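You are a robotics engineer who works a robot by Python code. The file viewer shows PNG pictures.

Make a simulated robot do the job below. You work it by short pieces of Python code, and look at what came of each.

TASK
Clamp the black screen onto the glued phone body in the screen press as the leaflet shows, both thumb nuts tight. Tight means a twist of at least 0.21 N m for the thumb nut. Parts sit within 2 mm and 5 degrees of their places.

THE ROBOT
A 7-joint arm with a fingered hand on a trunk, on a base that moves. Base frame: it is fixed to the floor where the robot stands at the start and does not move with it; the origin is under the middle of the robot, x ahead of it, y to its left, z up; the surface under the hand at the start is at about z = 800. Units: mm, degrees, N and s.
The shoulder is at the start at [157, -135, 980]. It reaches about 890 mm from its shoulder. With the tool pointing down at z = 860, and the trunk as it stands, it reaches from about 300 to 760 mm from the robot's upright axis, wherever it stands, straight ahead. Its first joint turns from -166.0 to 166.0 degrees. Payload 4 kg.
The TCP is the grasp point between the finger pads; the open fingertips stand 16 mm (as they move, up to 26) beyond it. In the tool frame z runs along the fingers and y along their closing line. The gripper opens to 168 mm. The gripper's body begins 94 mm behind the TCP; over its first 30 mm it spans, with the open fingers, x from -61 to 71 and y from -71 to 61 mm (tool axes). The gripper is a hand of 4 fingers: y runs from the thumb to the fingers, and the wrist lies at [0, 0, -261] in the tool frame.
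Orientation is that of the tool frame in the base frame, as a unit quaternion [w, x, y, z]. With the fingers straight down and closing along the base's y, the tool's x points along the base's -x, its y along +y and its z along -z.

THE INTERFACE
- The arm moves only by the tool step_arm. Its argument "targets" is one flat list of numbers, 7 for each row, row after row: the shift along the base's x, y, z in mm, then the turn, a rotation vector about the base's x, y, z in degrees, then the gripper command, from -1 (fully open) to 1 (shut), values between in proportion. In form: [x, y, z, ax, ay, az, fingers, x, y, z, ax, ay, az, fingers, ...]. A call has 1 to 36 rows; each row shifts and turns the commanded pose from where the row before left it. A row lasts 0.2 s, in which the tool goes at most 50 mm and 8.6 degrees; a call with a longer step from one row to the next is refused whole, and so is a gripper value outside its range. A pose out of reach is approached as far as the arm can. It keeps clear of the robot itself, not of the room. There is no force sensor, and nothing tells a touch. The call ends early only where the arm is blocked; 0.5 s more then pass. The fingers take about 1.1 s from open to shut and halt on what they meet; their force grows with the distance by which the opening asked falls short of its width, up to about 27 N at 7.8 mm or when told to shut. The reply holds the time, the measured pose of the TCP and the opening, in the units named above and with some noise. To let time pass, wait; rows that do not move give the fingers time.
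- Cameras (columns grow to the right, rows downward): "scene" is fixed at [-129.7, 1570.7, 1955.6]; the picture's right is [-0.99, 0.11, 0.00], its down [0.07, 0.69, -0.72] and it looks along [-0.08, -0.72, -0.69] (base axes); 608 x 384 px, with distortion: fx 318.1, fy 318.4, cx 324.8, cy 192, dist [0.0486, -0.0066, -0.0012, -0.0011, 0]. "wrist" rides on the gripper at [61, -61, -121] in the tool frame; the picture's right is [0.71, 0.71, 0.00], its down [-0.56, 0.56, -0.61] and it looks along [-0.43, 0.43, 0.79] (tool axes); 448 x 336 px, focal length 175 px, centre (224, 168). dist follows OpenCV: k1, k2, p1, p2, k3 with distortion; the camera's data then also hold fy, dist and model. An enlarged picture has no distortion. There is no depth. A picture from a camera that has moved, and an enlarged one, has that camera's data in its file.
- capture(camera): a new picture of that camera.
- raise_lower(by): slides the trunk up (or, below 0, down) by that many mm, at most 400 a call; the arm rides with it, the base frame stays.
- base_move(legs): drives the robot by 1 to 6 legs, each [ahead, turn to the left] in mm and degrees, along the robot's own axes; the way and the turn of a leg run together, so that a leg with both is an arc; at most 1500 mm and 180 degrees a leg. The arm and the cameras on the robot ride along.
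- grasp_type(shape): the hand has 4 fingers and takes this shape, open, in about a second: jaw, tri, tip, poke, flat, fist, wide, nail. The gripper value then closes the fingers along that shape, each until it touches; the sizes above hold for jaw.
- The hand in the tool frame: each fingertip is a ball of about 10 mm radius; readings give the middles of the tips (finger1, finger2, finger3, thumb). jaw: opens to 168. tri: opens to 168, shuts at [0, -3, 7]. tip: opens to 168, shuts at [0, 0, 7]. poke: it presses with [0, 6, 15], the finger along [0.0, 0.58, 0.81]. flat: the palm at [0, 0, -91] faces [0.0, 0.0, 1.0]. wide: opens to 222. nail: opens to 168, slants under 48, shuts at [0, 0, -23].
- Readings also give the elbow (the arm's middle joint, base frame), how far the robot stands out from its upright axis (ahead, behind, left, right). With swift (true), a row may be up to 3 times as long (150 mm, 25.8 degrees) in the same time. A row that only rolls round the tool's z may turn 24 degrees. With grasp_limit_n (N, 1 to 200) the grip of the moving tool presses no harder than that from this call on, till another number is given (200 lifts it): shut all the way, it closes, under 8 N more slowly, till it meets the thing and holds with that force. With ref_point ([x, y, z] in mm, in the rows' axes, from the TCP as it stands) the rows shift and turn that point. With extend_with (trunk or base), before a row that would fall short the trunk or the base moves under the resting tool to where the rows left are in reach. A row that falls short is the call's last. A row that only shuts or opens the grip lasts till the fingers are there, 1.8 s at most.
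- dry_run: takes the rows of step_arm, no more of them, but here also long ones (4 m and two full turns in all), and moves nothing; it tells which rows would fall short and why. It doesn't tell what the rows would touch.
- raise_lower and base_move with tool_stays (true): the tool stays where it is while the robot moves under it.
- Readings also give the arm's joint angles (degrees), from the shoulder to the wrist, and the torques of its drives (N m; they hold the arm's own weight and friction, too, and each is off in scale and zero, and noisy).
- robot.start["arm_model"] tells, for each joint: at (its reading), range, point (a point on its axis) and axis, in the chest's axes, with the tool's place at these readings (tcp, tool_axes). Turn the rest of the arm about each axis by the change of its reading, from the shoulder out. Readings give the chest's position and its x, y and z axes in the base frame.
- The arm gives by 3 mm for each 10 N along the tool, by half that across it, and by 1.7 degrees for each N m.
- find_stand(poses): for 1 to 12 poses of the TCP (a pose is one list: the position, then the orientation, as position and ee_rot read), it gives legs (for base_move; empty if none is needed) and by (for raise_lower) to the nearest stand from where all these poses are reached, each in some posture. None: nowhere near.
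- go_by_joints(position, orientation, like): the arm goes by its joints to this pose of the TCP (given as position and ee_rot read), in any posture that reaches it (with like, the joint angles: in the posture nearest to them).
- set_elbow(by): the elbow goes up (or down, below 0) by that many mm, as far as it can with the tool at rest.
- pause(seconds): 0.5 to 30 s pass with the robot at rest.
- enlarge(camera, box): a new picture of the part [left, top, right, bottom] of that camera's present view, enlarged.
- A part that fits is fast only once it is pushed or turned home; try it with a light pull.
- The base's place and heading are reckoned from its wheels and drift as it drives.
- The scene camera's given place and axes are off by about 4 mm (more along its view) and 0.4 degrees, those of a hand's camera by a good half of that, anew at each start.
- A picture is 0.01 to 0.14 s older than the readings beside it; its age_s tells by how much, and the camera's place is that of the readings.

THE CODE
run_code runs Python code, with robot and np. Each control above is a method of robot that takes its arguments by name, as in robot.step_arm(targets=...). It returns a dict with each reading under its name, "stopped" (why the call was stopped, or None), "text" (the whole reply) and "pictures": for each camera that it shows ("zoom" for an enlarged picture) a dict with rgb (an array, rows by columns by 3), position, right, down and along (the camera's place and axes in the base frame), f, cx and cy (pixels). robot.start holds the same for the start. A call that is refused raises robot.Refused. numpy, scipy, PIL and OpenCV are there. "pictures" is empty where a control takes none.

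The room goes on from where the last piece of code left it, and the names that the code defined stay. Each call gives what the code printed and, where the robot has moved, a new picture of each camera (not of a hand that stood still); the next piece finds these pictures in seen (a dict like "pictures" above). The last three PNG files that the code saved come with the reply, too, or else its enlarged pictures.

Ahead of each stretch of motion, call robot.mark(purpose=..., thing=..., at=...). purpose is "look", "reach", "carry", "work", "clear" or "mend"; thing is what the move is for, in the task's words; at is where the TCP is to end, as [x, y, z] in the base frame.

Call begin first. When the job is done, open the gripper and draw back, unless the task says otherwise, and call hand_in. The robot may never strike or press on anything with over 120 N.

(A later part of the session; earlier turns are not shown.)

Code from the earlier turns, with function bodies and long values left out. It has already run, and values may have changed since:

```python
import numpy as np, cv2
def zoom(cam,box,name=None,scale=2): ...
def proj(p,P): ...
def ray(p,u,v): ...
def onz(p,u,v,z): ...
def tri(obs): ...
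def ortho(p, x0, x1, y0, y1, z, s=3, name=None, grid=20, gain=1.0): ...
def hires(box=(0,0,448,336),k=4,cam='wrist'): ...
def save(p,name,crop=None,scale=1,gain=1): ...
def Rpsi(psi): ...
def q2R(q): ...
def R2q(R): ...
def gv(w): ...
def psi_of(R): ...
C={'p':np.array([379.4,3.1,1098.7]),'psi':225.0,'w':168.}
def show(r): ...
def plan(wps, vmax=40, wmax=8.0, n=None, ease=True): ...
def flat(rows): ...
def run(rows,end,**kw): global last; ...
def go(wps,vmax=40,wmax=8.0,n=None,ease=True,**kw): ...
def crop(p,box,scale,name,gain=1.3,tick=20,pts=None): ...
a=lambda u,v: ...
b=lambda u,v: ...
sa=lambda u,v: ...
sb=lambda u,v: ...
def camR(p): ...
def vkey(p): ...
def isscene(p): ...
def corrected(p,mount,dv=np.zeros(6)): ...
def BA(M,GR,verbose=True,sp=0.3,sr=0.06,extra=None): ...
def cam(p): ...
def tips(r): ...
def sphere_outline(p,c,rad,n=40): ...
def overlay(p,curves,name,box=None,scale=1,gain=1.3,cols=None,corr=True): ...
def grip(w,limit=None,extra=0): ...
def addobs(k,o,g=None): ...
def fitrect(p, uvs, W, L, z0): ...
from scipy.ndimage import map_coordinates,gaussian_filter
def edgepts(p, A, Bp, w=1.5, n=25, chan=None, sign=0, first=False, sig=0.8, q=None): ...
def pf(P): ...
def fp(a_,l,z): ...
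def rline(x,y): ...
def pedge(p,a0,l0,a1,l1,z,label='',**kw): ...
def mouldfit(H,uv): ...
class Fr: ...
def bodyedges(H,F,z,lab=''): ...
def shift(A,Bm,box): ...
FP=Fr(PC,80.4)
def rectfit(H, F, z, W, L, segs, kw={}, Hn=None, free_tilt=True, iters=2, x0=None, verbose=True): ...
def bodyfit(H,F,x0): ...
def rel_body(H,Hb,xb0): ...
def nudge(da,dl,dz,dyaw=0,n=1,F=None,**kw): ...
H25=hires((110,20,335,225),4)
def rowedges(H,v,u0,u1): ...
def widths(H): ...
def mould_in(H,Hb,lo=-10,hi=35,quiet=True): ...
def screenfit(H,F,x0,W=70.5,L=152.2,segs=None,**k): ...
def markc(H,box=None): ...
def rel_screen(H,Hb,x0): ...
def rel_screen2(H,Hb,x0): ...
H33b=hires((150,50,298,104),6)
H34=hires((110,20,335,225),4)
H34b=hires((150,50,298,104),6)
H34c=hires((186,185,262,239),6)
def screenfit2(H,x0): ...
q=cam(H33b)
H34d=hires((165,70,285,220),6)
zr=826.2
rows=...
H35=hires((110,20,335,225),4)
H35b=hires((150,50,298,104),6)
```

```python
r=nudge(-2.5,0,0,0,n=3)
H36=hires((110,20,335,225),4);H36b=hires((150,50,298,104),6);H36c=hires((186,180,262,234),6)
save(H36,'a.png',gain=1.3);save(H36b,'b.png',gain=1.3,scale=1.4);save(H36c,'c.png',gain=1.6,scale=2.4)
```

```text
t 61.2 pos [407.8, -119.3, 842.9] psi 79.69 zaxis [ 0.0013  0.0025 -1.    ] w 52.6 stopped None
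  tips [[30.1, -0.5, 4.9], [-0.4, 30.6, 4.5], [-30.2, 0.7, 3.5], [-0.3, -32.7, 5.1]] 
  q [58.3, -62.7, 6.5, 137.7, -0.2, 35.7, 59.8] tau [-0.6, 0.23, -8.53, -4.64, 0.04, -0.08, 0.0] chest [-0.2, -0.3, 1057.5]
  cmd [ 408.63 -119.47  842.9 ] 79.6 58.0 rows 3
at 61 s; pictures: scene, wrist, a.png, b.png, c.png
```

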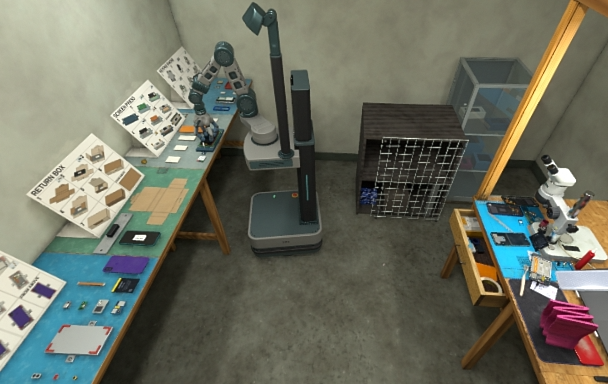

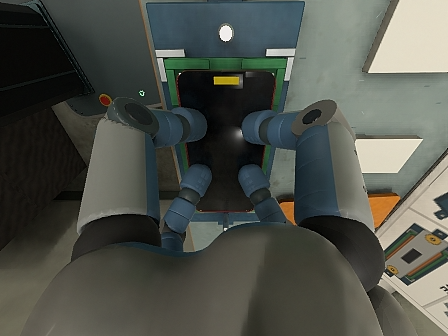

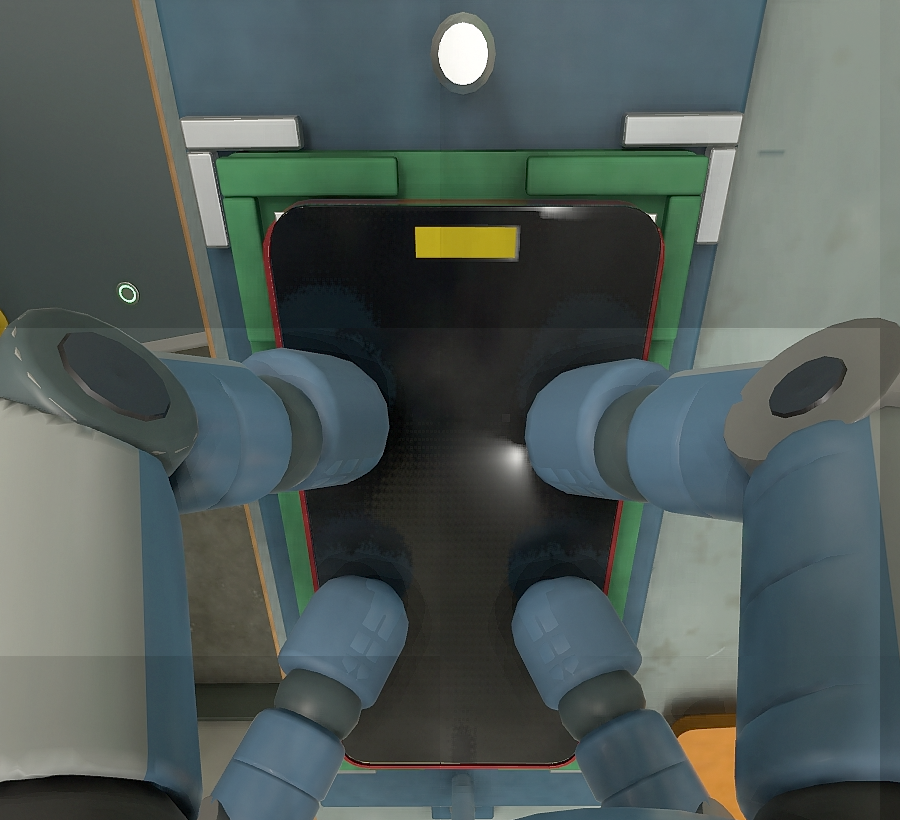

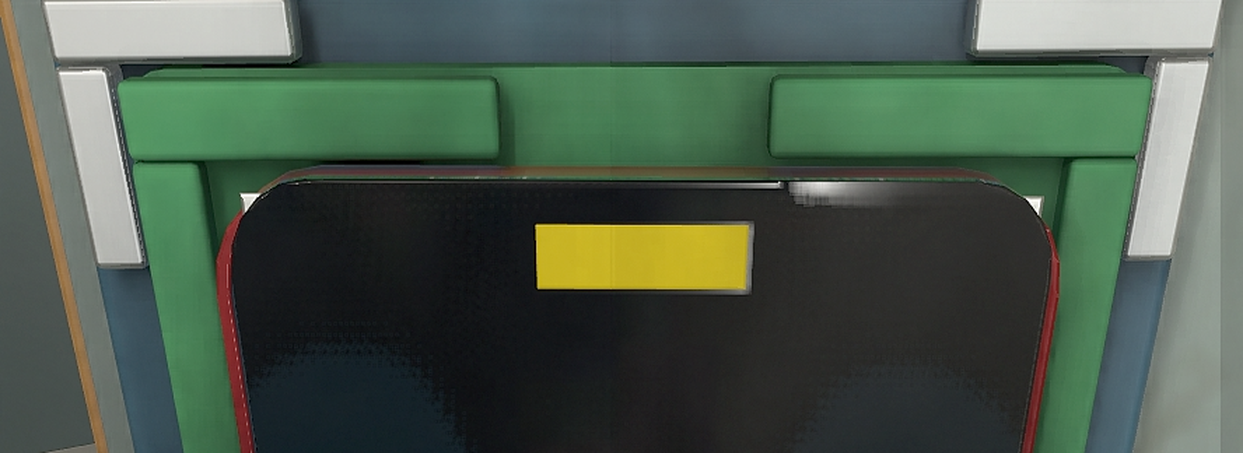

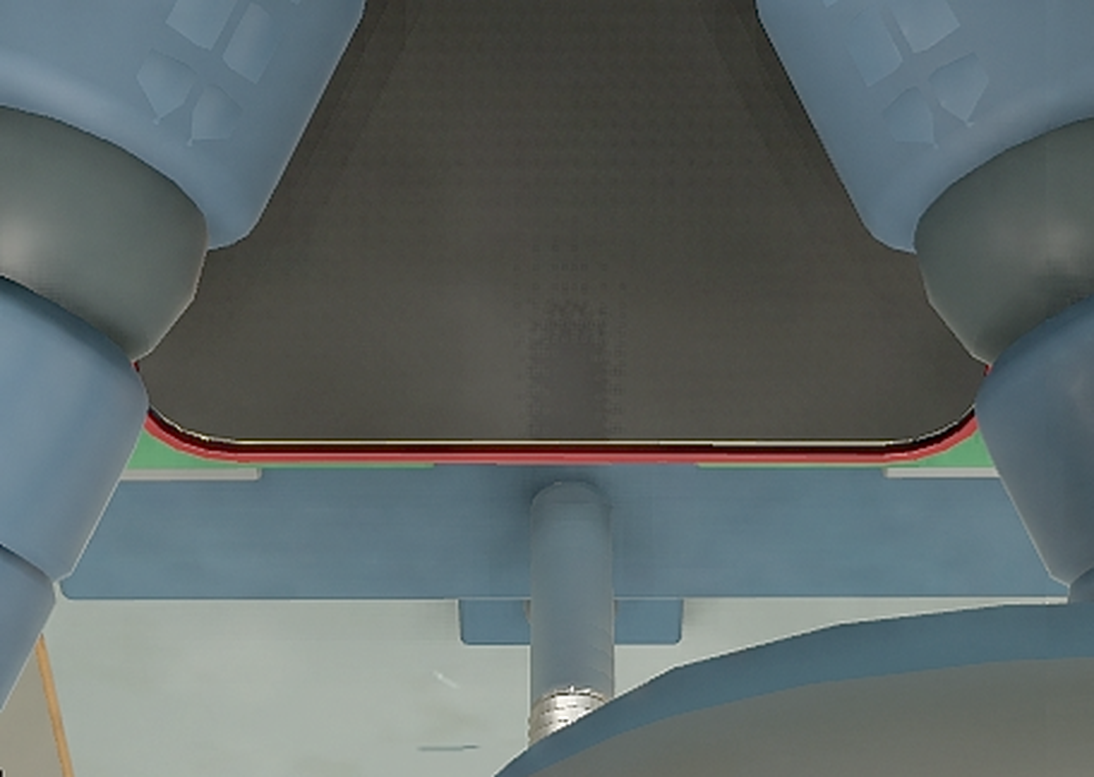

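```python
rows=[[0,0,3.5,0,0,0,gv(40)],[0,0,0,0,0,0,1],[0,0,-3,0,0,0,1],[0,0,-2,0,0,0,1]]
r=run(rows,np.r_[C['p']+[0,0,-1.5],C['psi'],0],grasp_limit_n=20)
H37=hires((110,20,335,225),4)
save(H37,'a.png',gain=1.3)
p=zoom('scene',[195,120,225,150],'c.png')
```

```text
t 63.9 pos [409.0, -119.9, 845.3] psi 79.80 zaxis [ 0.0044 -0.0007 -1.    ] w 0.0 stopped None
  tips [[8.6, -0.1, 7.1], [0.3, 8.7, 7.7], [-9.1, -0.2, 6.7], [-0.1, -8.5, 7.4]] 
  q [58.1, -62.8, 6.1, 137.9, 0.0, 35.8, 59.9] tau [-0.33, 0.08, -5.78, -2.42, -0.31, 0.07, 0.01] chest [-1.0, 0.4, 1059.4]
  cmd [ 408.63 -119.47  841.4 ] 79.6 0.0 rows 4
at 64 s; pictures: scene, wrist, a.png, c.png
```

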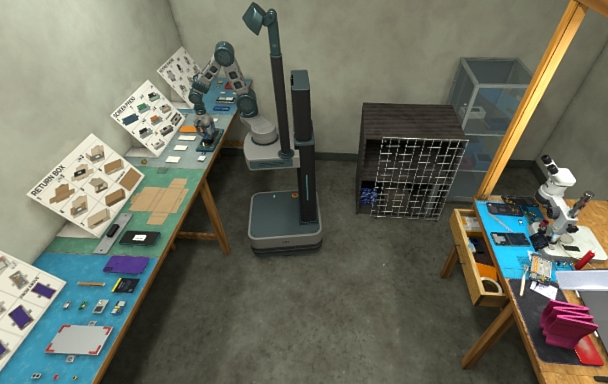

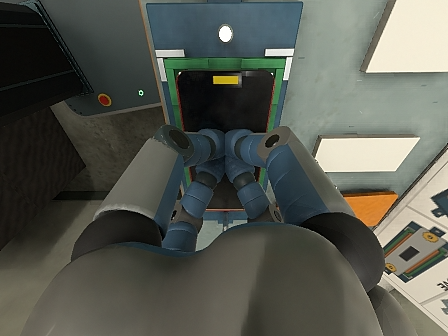

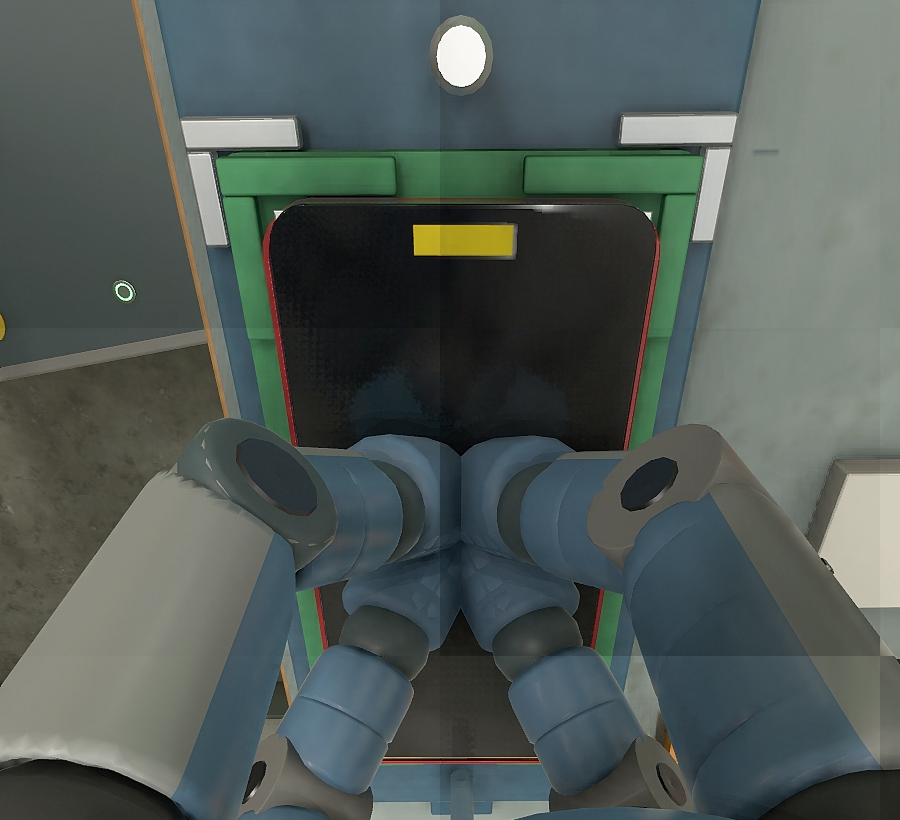

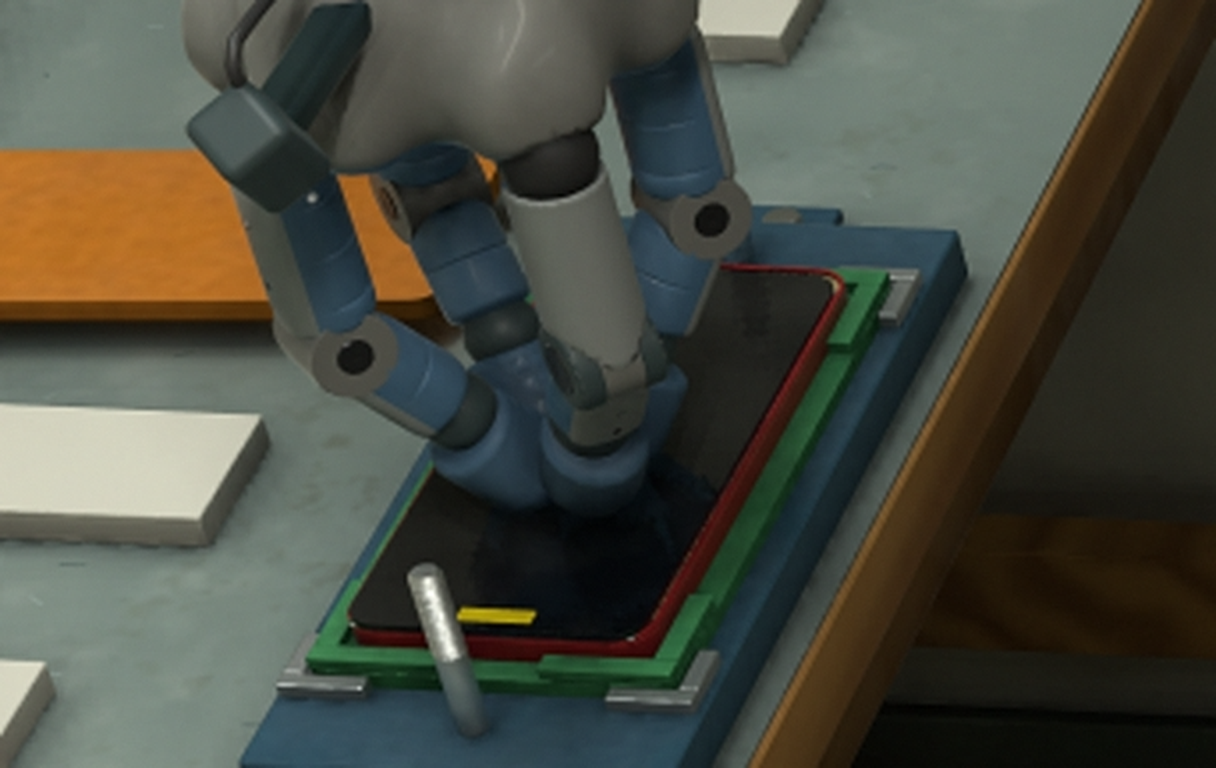

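```python
r=nudge(-3.0,0,0,0,n=3)
H38=hires((110,20,335,225),4);H38b=hires((150,45,298,99),6)
save(H38,'a.png',gain=1.3);save(H38b,'b.png',gain=1.3,scale=1.4)
```

```text
t 64.8 pos [409.3, -121.7, 845.4] psi 79.91 zaxis [ 0.0038  0.0012 -1.    ] w 0.0 stopped None
  tips [[8.6, -0.1, 7.1], [0.3, 8.7, 7.7], [-9.1, -0.2, 6.7], [-0.1, -8.5, 7.4]] 
  q [58.4, -62.6, 6.2, 137.8, -0.2, 35.8, 59.3] tau [1.04, 0.89, -5.35, -2.55, 0.45, 0.12, -0.02] chest [-1.0, 0.6, 1059.2]
  cmd [ 408.13 -122.43  841.4 ] 79.6 0.0 rows 3
at 65 s; pictures: scene, wrist, a.png, b.png
```

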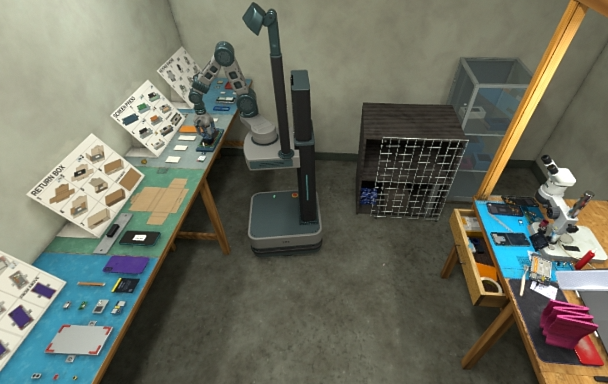

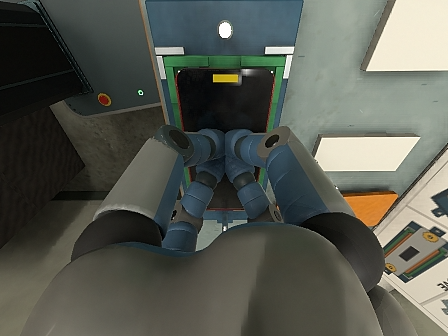

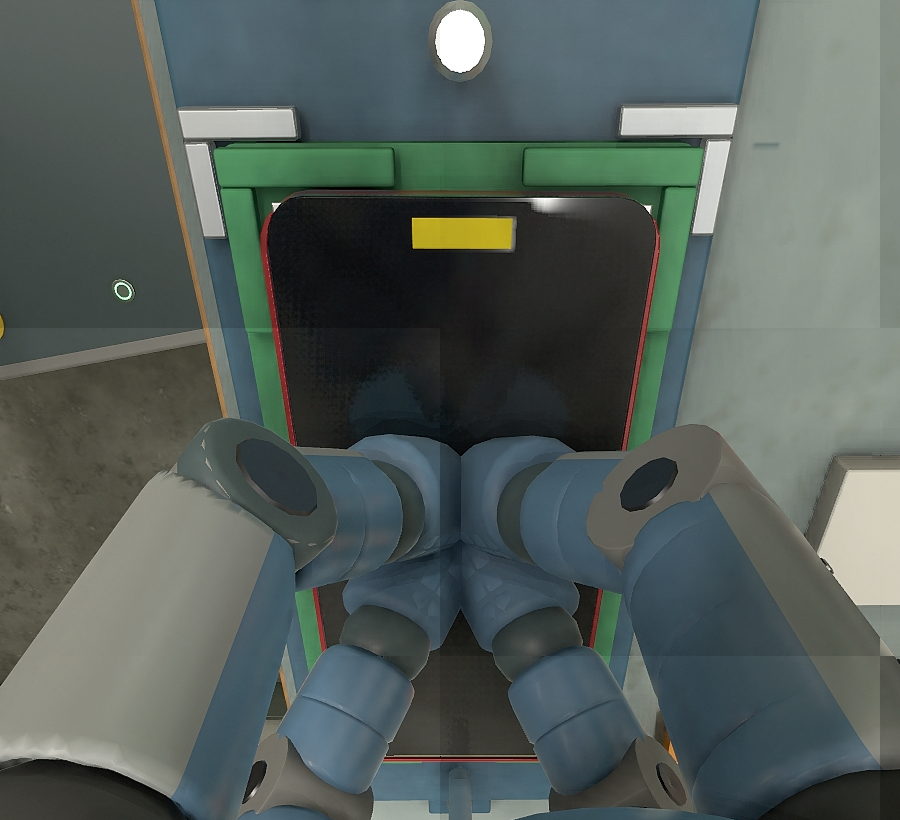

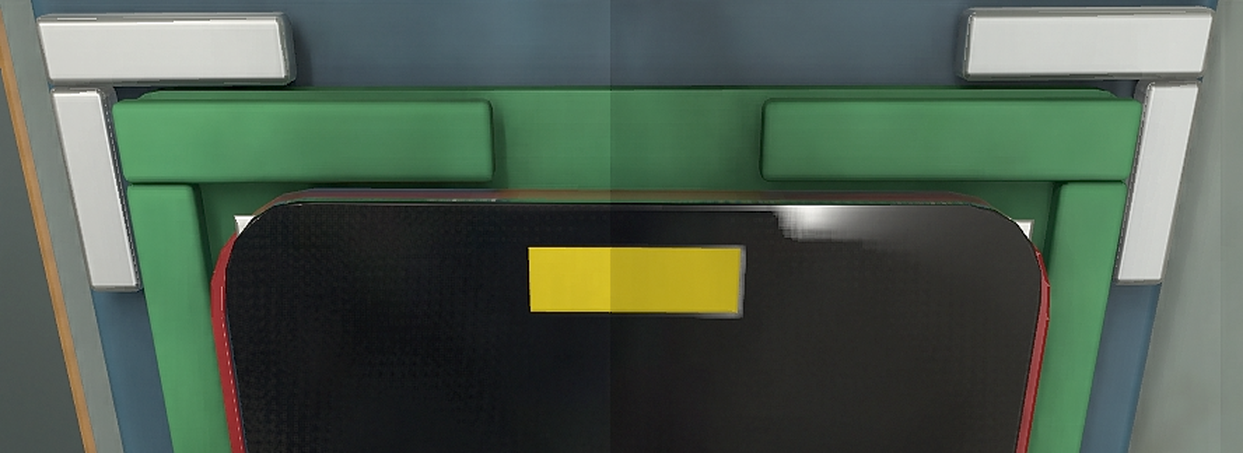

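```python
def stack(Hb,dz=0):
    # offsets along the press at the left end, all from one picture
    q=cam(Hb)
    br=np.mean([np.polyval(FP.edge(Hb,90,s*31,90,s*45,817.46,chan=[1,1,1],w=2.2,sign=-1,quiet=True),0) for s in(1,-1)])
    wall=np.mean([np.polyval(FP.edge(Hb,br-11.0,s*14,br-11.0,s*30,820.7,chan=[0,1,0],w=1.5,sign=1,quiet=True),s*22) for s in(1,-1)])
    mk=FP.to(onz(q,*markc(Hb),827.2))
    print('bracket %.2f  wall-bracket %.2f  mark-wall %.2f  mark-bracket %.2f'%(br,wall-br,mk[0]-wall,mk[0]-br))
for Hb in(H34b,H35b,H38b): stack(Hb)
r=nudge(-3.0,0,0,0,n=3)
H39b=hires((150,42,298,96),6); stack(H39b)
save(H39b,'b.png',gain=1.3,scale=1.4)
```

```text
bracket 90.44  wall-bracket -11.35  mark-wall -6.19  mark-bracket -17.53
Traceback (most recent call last):
  File "code68", line 8, in <module>
    for Hb in(H34b,H35b,H38b): stack(Hb)
                               ~~~~~^^^^
  File "code68", line 4, in stack
    br=np.mean([np.polyval(FP.edge(Hb,90,s*31,90,s*45,817.46,chan=[1,1,1],w=2.2,sign=-1,quiet=True),0) for s in(1,-1)])
                           ~~~~~~~^^^^^^^^^^^^^^^^^^^^^^^^^^^^^^^^^^^^^^^^^^^^^^^^^^^^^^^^^^^^^^^^^
  File "code37", line 7, in edge
    E=s.to(edgepts(p,s.at(a0,l0,z),s.at(a1,l1,z),**kw))
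  File "code37", line 4, in to
    def to(s,P): d=np.asarray(P,float)[...,:2]-s.c; return np.stack([d@s.u,d@s.v],-1)
                   ~~~~~~~~~~~~~~~~~~~~~~~~~~~^~~~
ValueError: operands could not be broadcast together with shapes (0,) (2,)
at 65 s; pictures: none, as the robot has not moved
```

```python
for Hb in(H34,H35,H37,H38): stack(Hb)
r=nudge(-3.0,0,0,0,n=3)
H39b=hires((150,38,298,92),6); 
save(H39b,'b.png',gain=1.3,scale=1.4)
stack(H39b)
```

```text
bracket 90.37  wall-bracket -11.25  mark-wall -6.21  mark-bracket -17.46
bracket 89.36  wall-bracket -11.16  mark-wall -6.20  mark-bracket -17.37
bracket 89.73  wall-bracket -11.25  mark-wall -6.21  mark-bracket -17.45
bracket 90.30  wall-bracket -11.45  mark-wall -6.37  mark-bracket -17.82
t 65.6 pos [410.0, -124.4, 845.1] psi 79.91 zaxis [ 0.0038  0.0012 -1.    ] w 0.0 stopped None
  tips [[8.6, -0.1, 7.1], [0.3, 8.7, 7.7], [-9.1, -0.2, 6.7], [-0.1, -8.5, 7.4]] 
  q [58.7, -62.3, 6.2, 137.7, -0.2, 35.8, 58.7] tau [0.93, 0.86, -5.44, -2.39, 0.55, 0.09, -0.02] chest [-1.0, 0.5, 1059.2]
  cmd [ 407.63 -125.39  841.4 ] 79.6 0.0 rows 3
Traceback (most recent call last):
  File "code69", line 5, in <module>
    stack(H39b)
    ~~~~~^^^^^^
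  File "code68", line 4, in stack
    br=np.mean([np.polyval(FP.edge(Hb,90,s*31,90,s*45,817.46,chan=[1,1,1],w=2.2,sign=-1,quiet=True),0) for s in(1,-1)])
                           ~~~~~~~^^^^^^^^^^^^^^^^^^^^^^^^^^^^^^^^^^^^^^^^^^^^^^^^^^^^^^^^^^^^^^^^^
  File "code37", line 7, in edge
    E=s.to(edgepts(p,s.at(a0,l0,z),s.at(a1,l1,z),**kw))
  File "code37", line 4, in to
    def to(s,P): d=np.asarray(P,float)[...,:2]-s.c; return np.stack([d@s.u,d@s.v],-1)
                   ~~~~~~~~~~~~~~~~~~~~~~~~~~~^~~~
ValueError: operands could not be broadcast together with shapes (0,) (2,)
at 66 s; pictures: scene, wrist, b.png
```

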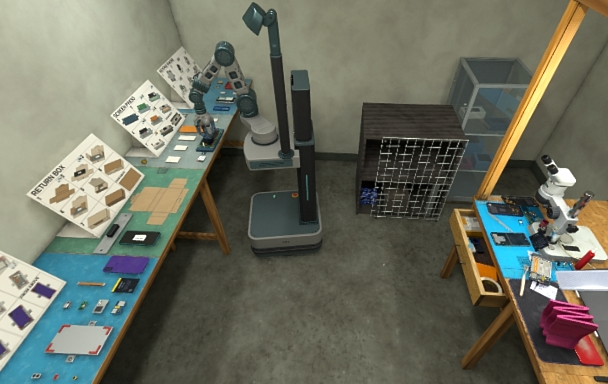

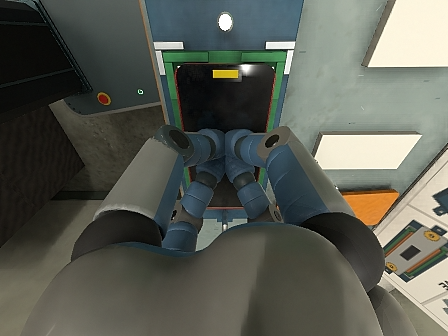

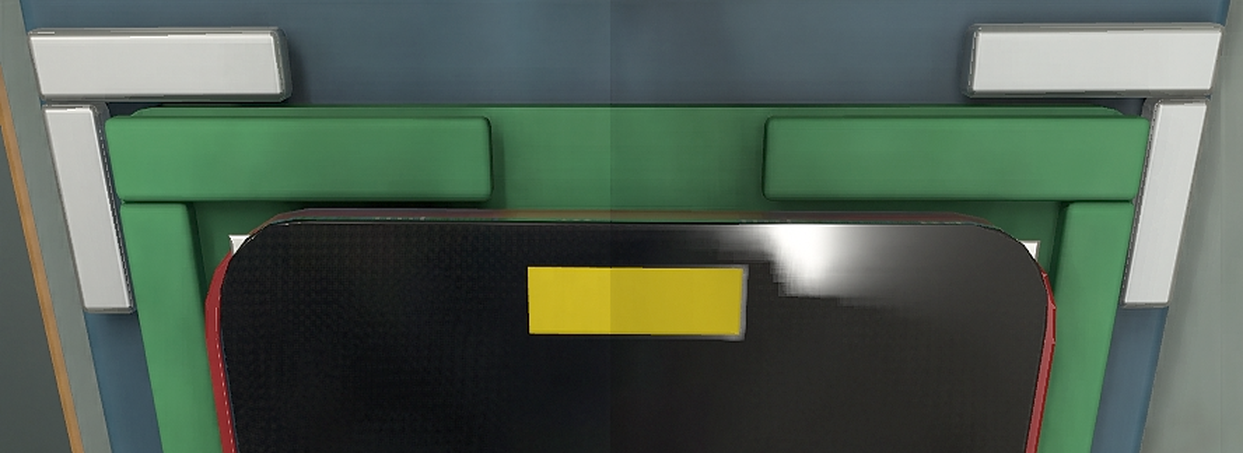

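```python
H39=hires((110,20,335,225),4); stack(H39)
robot.mark(purpose='mend',thing='black screen',at=list(FP.at(57.5,-0.4,844.3)))
tgt=FP.at(62.5,-0.4,844.3)
wax=np.cross([0,0,1],np.r_[FP.u,0])
p0=C['p'].copy(); dxy=tgt[:2]-p0[:2]
fr=[0,0.25,0.65,0.92,1,1]; zz=[851,854,854,851,846.5,844.3]; tl=[0,1.5,4,5.5,6,6]; ws=[20,58,58,58,58,58]
rows=[];pp=p0.copy();t0=0
for f_,z_,t_,w_ in zip(fr,zz,tl,ws):
    pn=np.r_[p0[:2]+dxy*f_,z_]; rows.append(list(pn-pp)+list(wax*(t_-t0))+[gv(w_)]); pp=pn;t0=t_
r=run(rows,np.r_[tgt,C['psi'],58],grasp_limit_n=10)
TILT=wax*6
print(np.round(FP.to(tips(r)),1),np.round(tips(r)[:,2],1))
H40=hires((110,60,335,235),4)
save(H40,'a.png',gain=1.4,scale=1.3)
p=zoom('scene',[195,125,225,150],'c.png')
```

```text
bracket 89.96  wall-bracket -11.45  mark-wall -6.36  mark-bracket -17.81
t 67.2 pos [417.2, -72.7, 844.0] psi 79.36 zaxis [-0.0167 -0.1014 -0.9947] w 56.3 stopped None
  tips [[38.8, -0.2, 7.2], [-0.2, 38.2, 7.1], [-38.9, 0.1, 6.9], [-0.7, -37.7, 6.8]] 
  q [47.7, -66.6, 6.5, 138.2, 6.6, 37.9, 70.6] tau [-0.31, 0.21, -8.87, -4.71, 0.1, 0.01, 0.02] chest [-0.5, 0.3, 1059.2]
  cmd [416.7  -73.61 844.3 ] 79.6 58.0 rows 6
[[ 89.7  27.7]
 [ 35.3  26.3]
 [ 35.8 -28. ]
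 [ 89.3 -26.7]] [834.1 839.8 839.9 834.5]
at 67 s; pictures: scene, wrist, a.png, c.png
```

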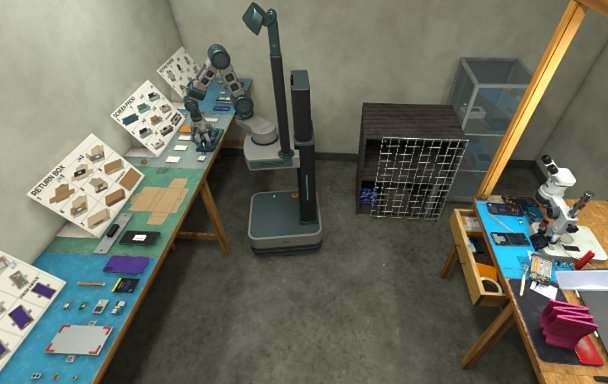

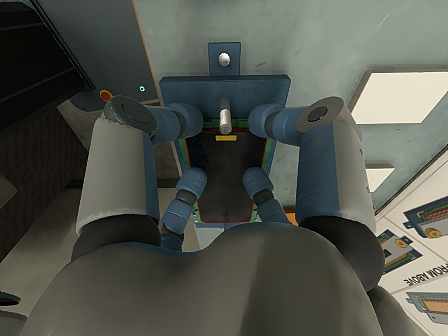

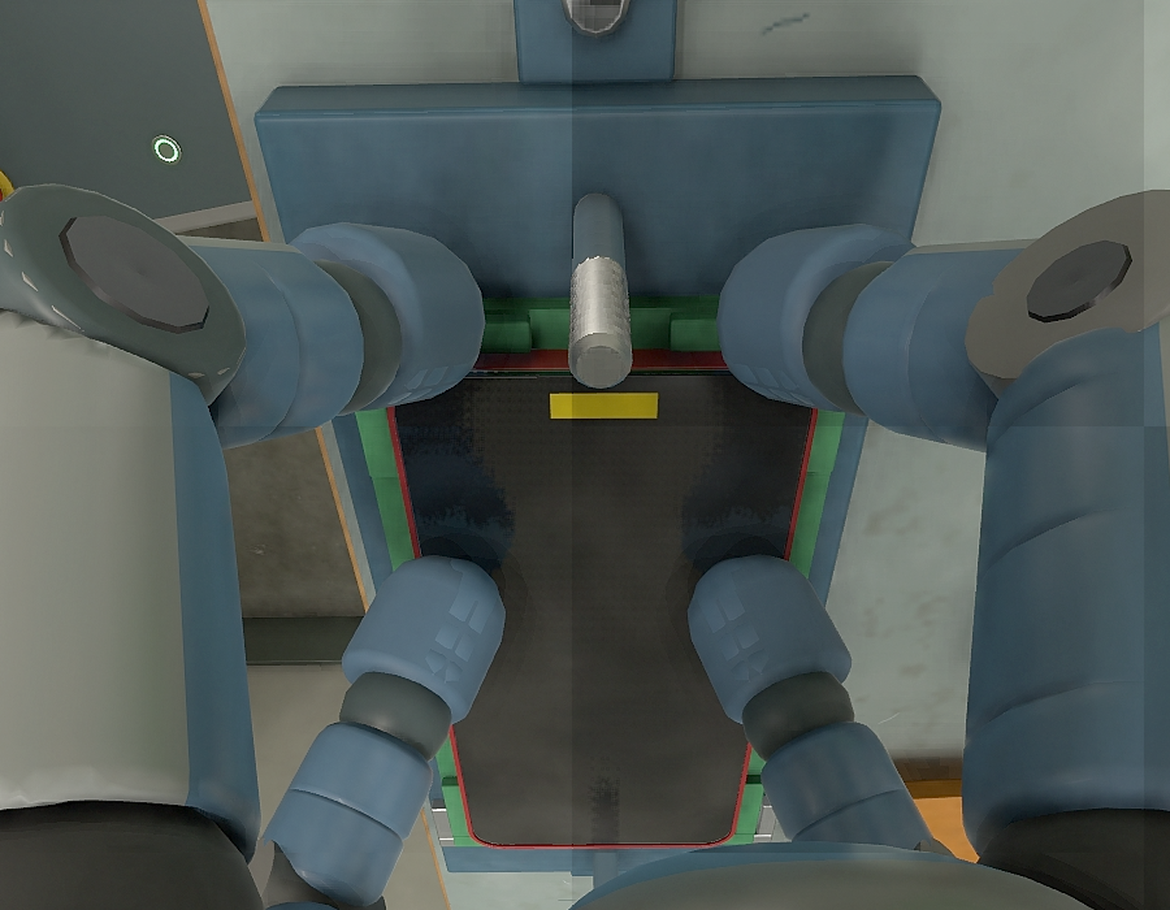

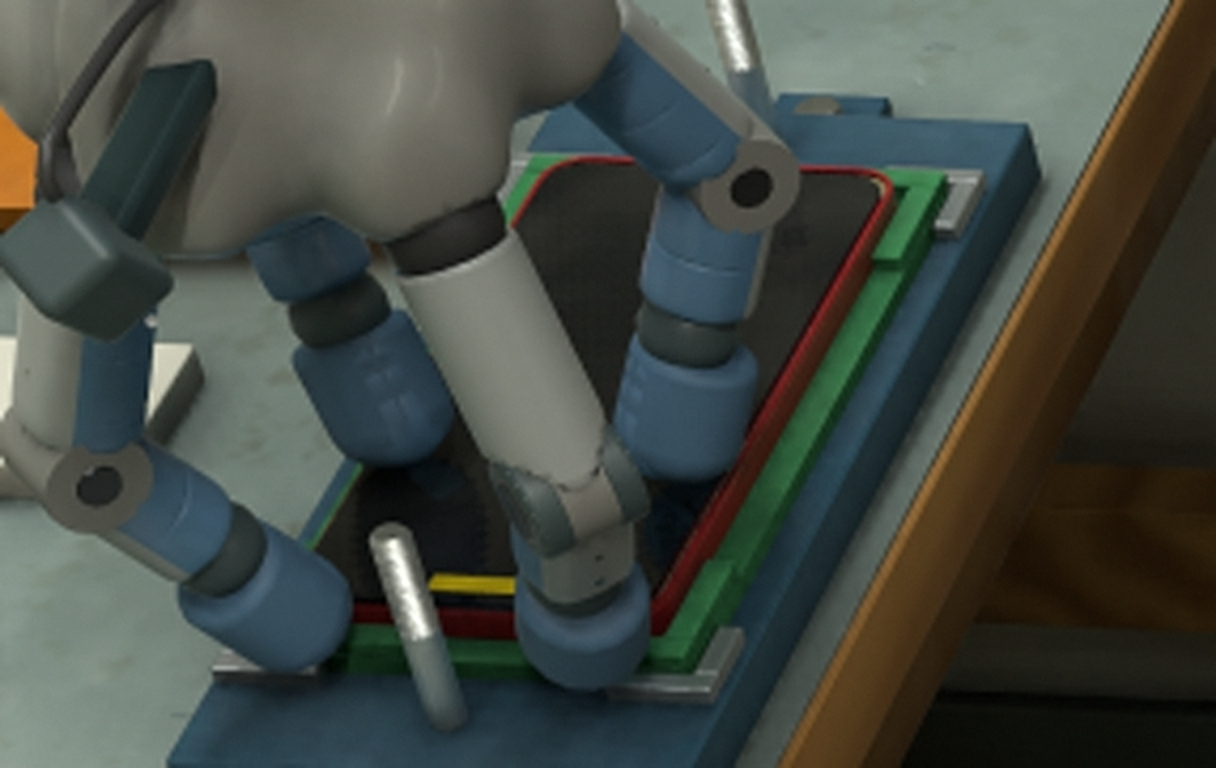

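```python
H40b=hires((188,110,262,164),6)
r=nudge(-5.5,0,0,0,n=4)
print(np.round(FP.to(tips(r)),1),np.round(tips(r)[:,2],1))
H41b=hires((188,106,262,160),6)
save(np.hstack([H40b['rgb'],H41b['rgb']]),'a.png',gain=1.5,scale=1.5)
H41c=hires((188,190,262,244),6)
save(H41c,'b.png',gain=1.6,scale=2.4)
for Hb in(H40b,H41b):
    wall=np.mean([np.polyval(FP.edge(Hb,78.6,s*13,78.6,s*17,820.7,chan=[-1,1,0],w=2,sign=1,quiet=True),s*15) for s in(1,-1)])
    print(np.round(FP.to(onz(cam(Hb),*markc(Hb),827.2)),2),round(wall,2))
```

```text
t 68.2 pos [414.1, -78.0, 843.8] psi 79.35 zaxis [-0.0148 -0.1008 -0.9948] w 56.3 stopped None
  tips [[38.8, -0.2, 7.2], [-0.2, 38.2, 7.1], [-38.9, 0.1, 6.9], [-0.7, -37.7, 6.8]] 
  q [48.5, -66.3, 6.1, 138.5, 6.6, 37.8, 69.6] tau [0.26, 0.33, -8.25, -4.45, 0.23, -0.03, -0.04] chest [-0.6, 0.3, 1059.2]
  cmd [415.78 -79.03 844.3 ] 79.6 58.0 rows 4
[[ 83.9  25.6]
 [ 29.5  24.2]
 [ 30.1 -30.1]
 [ 83.6 -28.9]] [833.9 839.6 839.6 834.3]
[72.81  1.43] 78.49
[72.66  0.91] 77.92
at 68 s; pictures: scene, wrist, a.png, b.png
```

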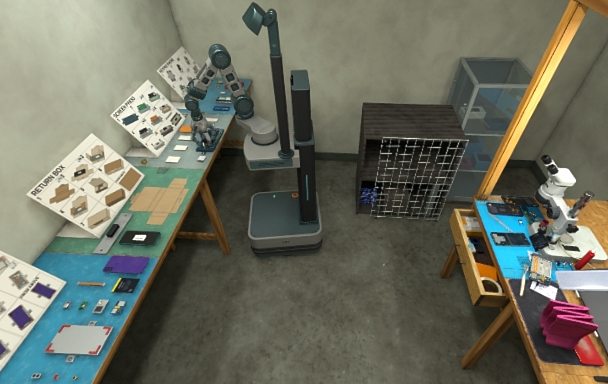

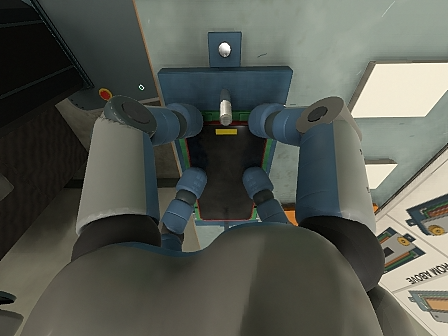

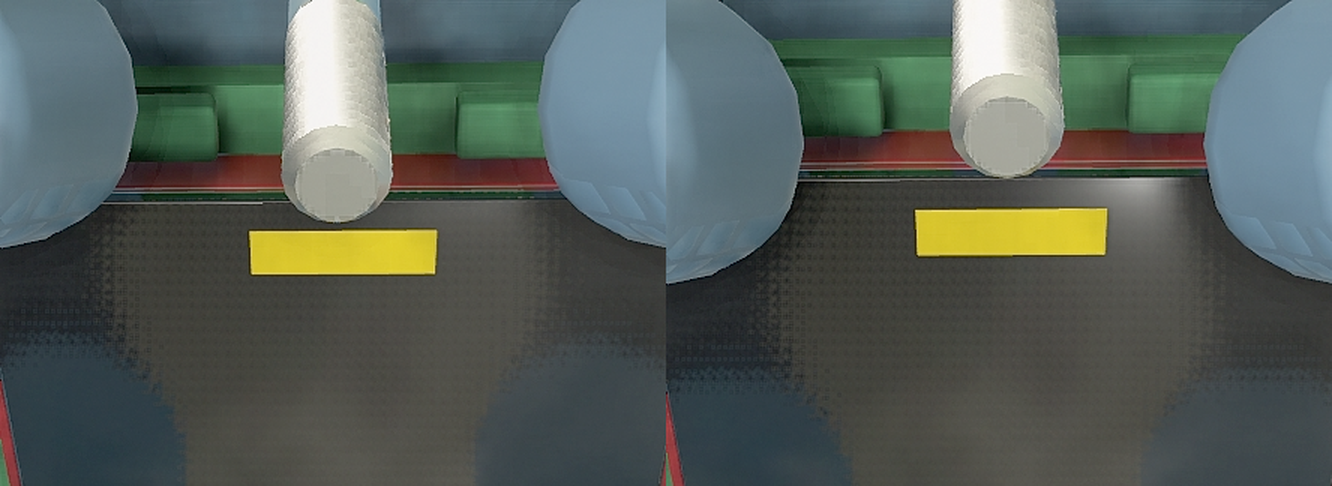

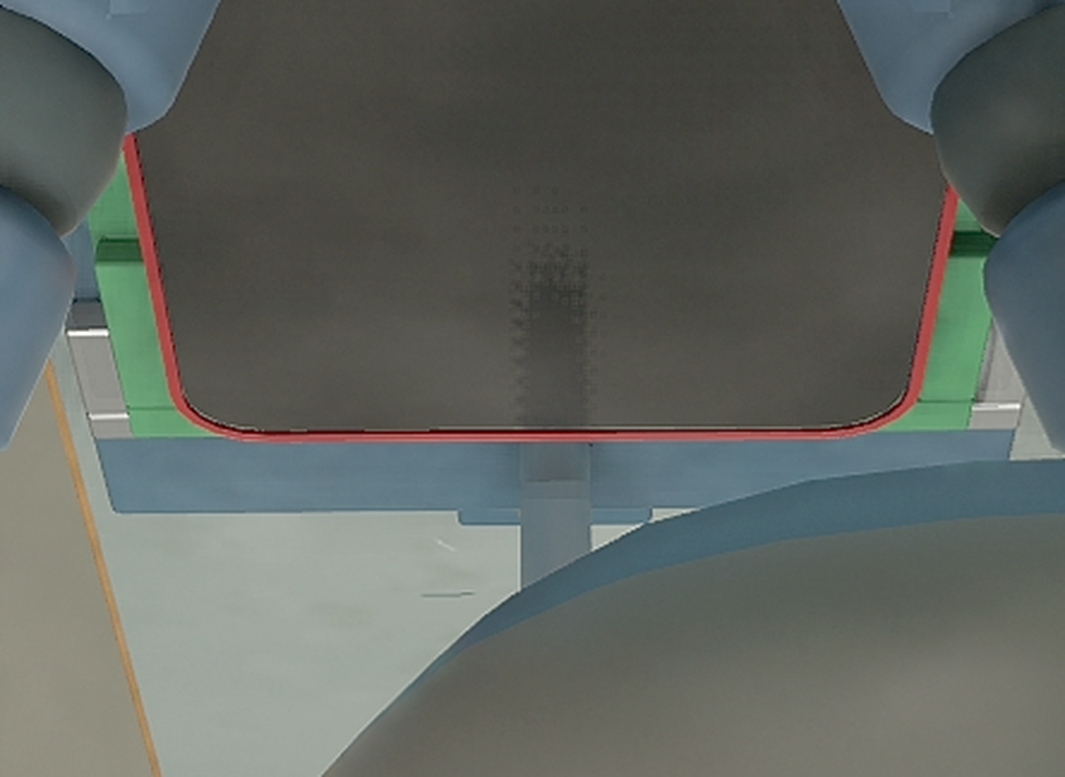

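```python
r=nudge(-1.6,0.3,0,0,n=2)
print(np.round(FP.to(tips(r)),1),np.round(tips(r)[:,2],1))
H42b=hires((188,104,262,158),6)
save(np.hstack([H41b['rgb'][:200],H42b['rgb'][:200]]),'a.png',gain=1.5,scale=1.5)
H42=hires((110,60,335,235),4)
save(H42,'b.png',gain=1.4,scale=1.3)
def prof(Hb,l0,l1,z=827.2,a0=68,a1=92):
    A=np.arange(a0,a1,.05); out=0
    for l in np.linspace(l0,l1,15):
        uv=proj(cam(Hb),np.array([FP.at(a_,l,z) for a_ in A]))-.5
        out=out+np.stack([map_coordinates(Hb['rgb'][...,c].astype(float),[uv[:,1],uv[:,0]],order=1) for c in range(3)],1)/15
    return A,out
for Hb in(H40b,H41b,H42b):
    A,pr=prof(Hb,6.5,9); Y=(pr[:,0]+pr[:,1])/2-pr[:,2]; mk=A[Y>Y.max()/2]; 
    A,pr=prof(Hb,8,10.5); red=(pr[:,0]-pr[:,1]); rr=A[(red>red[A>76].max()/2)&(A>76)]
    print('mark edge %.2f red from %.2f to %.2f'%(mk.max(),rr.min(),rr.max()),'diff %.2f %.2f'%(rr.min()-mk.max(),rr.max()-mk.max()))
```

```text
t 68.9 pos [414.6, -81.0, 843.5] psi 79.36 zaxis [-0.0154 -0.0989 -0.995 ] w 56.9 stopped None
  tips [[38.8, -0.2, 7.2], [-0.2, 38.2, 7.1], [-38.9, 0.1, 6.9], [-0.1, -39.0, 6.8]] 
  q [48.7, -66.2, 6.1, 138.5, 6.6, 37.7, 69.2] tau [0.11, 0.47, -8.84, -4.52, 0.23, 0.02, -0.02] chest [-0.5, 0.3, 1059.2]
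  cmd [415.81 -80.66 844.3 ] 79.6 58.0 rows 2
[[ 81.1  26.6]
 [ 26.7  25.1]
 [ 27.2 -29.2]
 [ 82.  -28.4]] [833.7 839.2 839.3 833.9]
mark edge 75.20 red from 79.90 to 83.20 diff 4.70 8.00
mark edge 75.05 red from 79.40 to 82.90 diff 4.35 7.85
mark edge 73.15 red from 77.55 to 79.55 diff 4.40 6.40
at 69 s; pictures: scene, wrist, a.png, b.png
```

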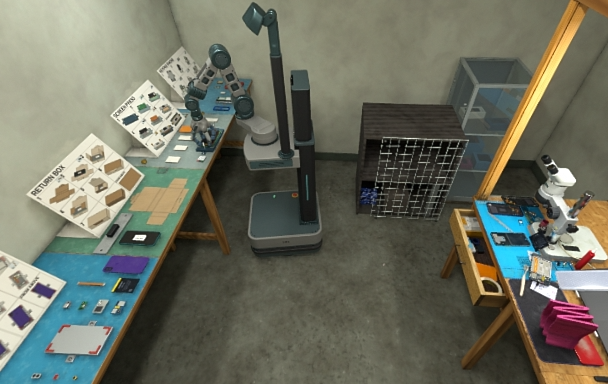

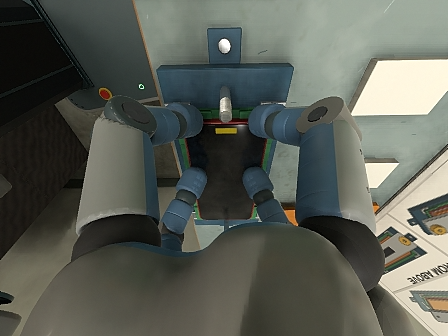

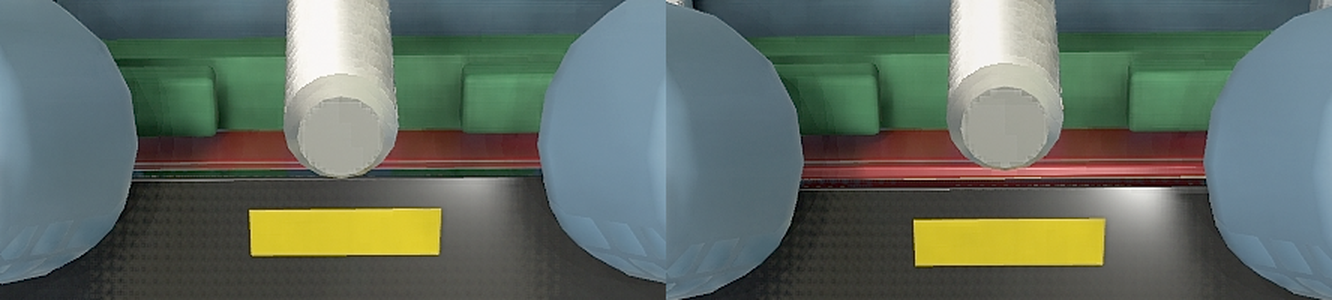

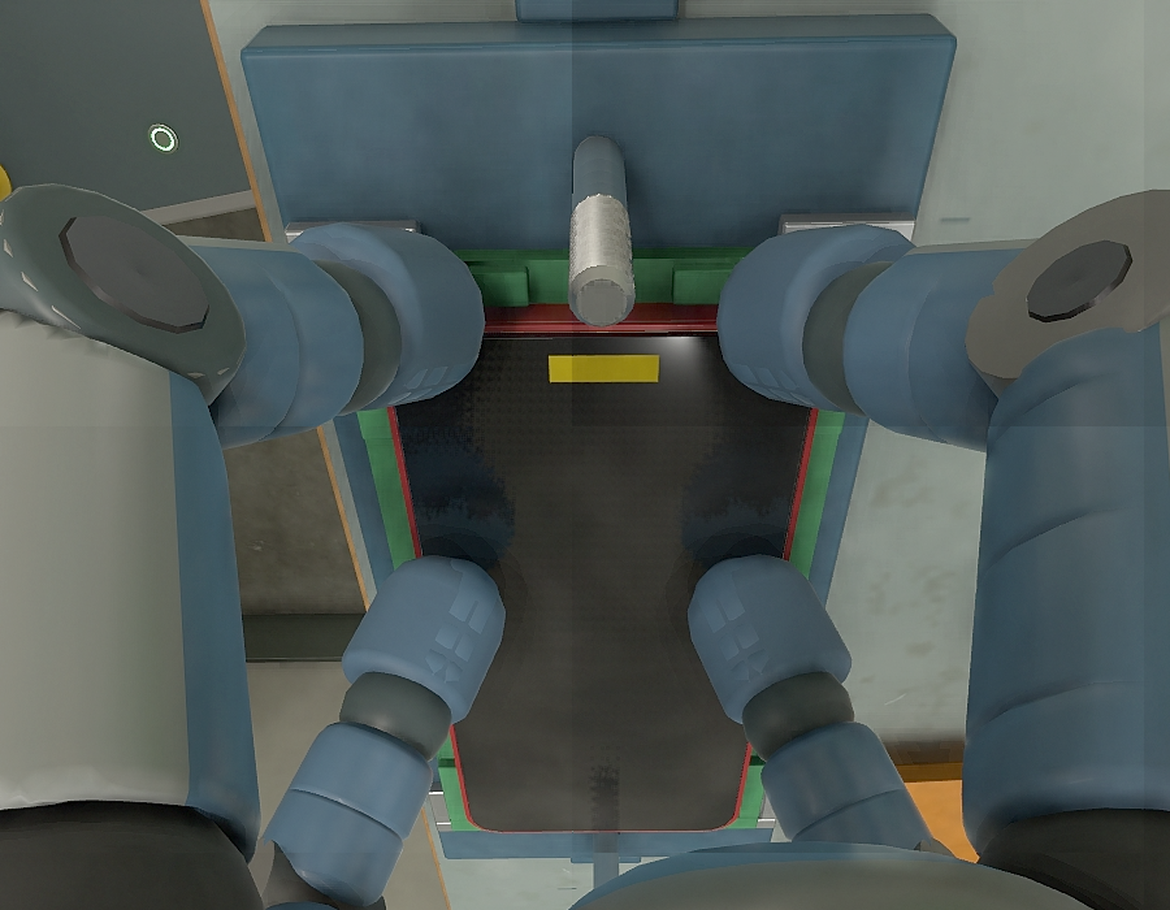

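```python
robot.mark(purpose='clear',thing='black screen',at=[409,-125,880])
p0=C['p'].copy(); tgt=np.array([408.5,-122,878.]); 
fr=[-0.02,0.2,0.6,0.9,1]; zz=[851,863,872,877,878]; tl=[6,4.5,2,0.5,0]; ws=[58,80,105,112,112]
rows=[];pp=p0.copy();t0=6
for f_,z_,t_,w_ in zip(fr,zz,tl,ws):
    pn=np.r_[p0[:2]+(tgt-p0)[:2]*f_,z_]; rows.append(list(pn-pp)+list(wax*(t_-t0))+[gv(w_)]); pp=pn;t0=t_
r=run(rows,np.r_[tgt,C['psi'],112])
H43=hires((152,30,298,190),6)
save(H43,'a.png',gain=1.5,scale=1.3)
```

```text
t 70.4 pos [407.8, -125.2, 876.7] psi 79.55 zaxis [ 0.0006 -0.0019 -1.    ] w 112.1 stopped None
  tips [[64.8, 0.2, 7.0], [0.1, 64.4, 7.5], [-65.1, 0.1, 6.1], [-0.5, -65.3, 6.9]] 
  q [57.4, -61.0, -0.1, 136.6, 0.1, 43.5, 58.9] tau [-0.62, -0.01, -7.55, -5.2, 0.05, -0.1, 0.05] chest [-0.5, 0.3, 1059.2]
  cmd [ 408.5 -122.   878. ] 79.6 112.0 rows 5
at 70 s; pictures: scene, wrist, a.png
```

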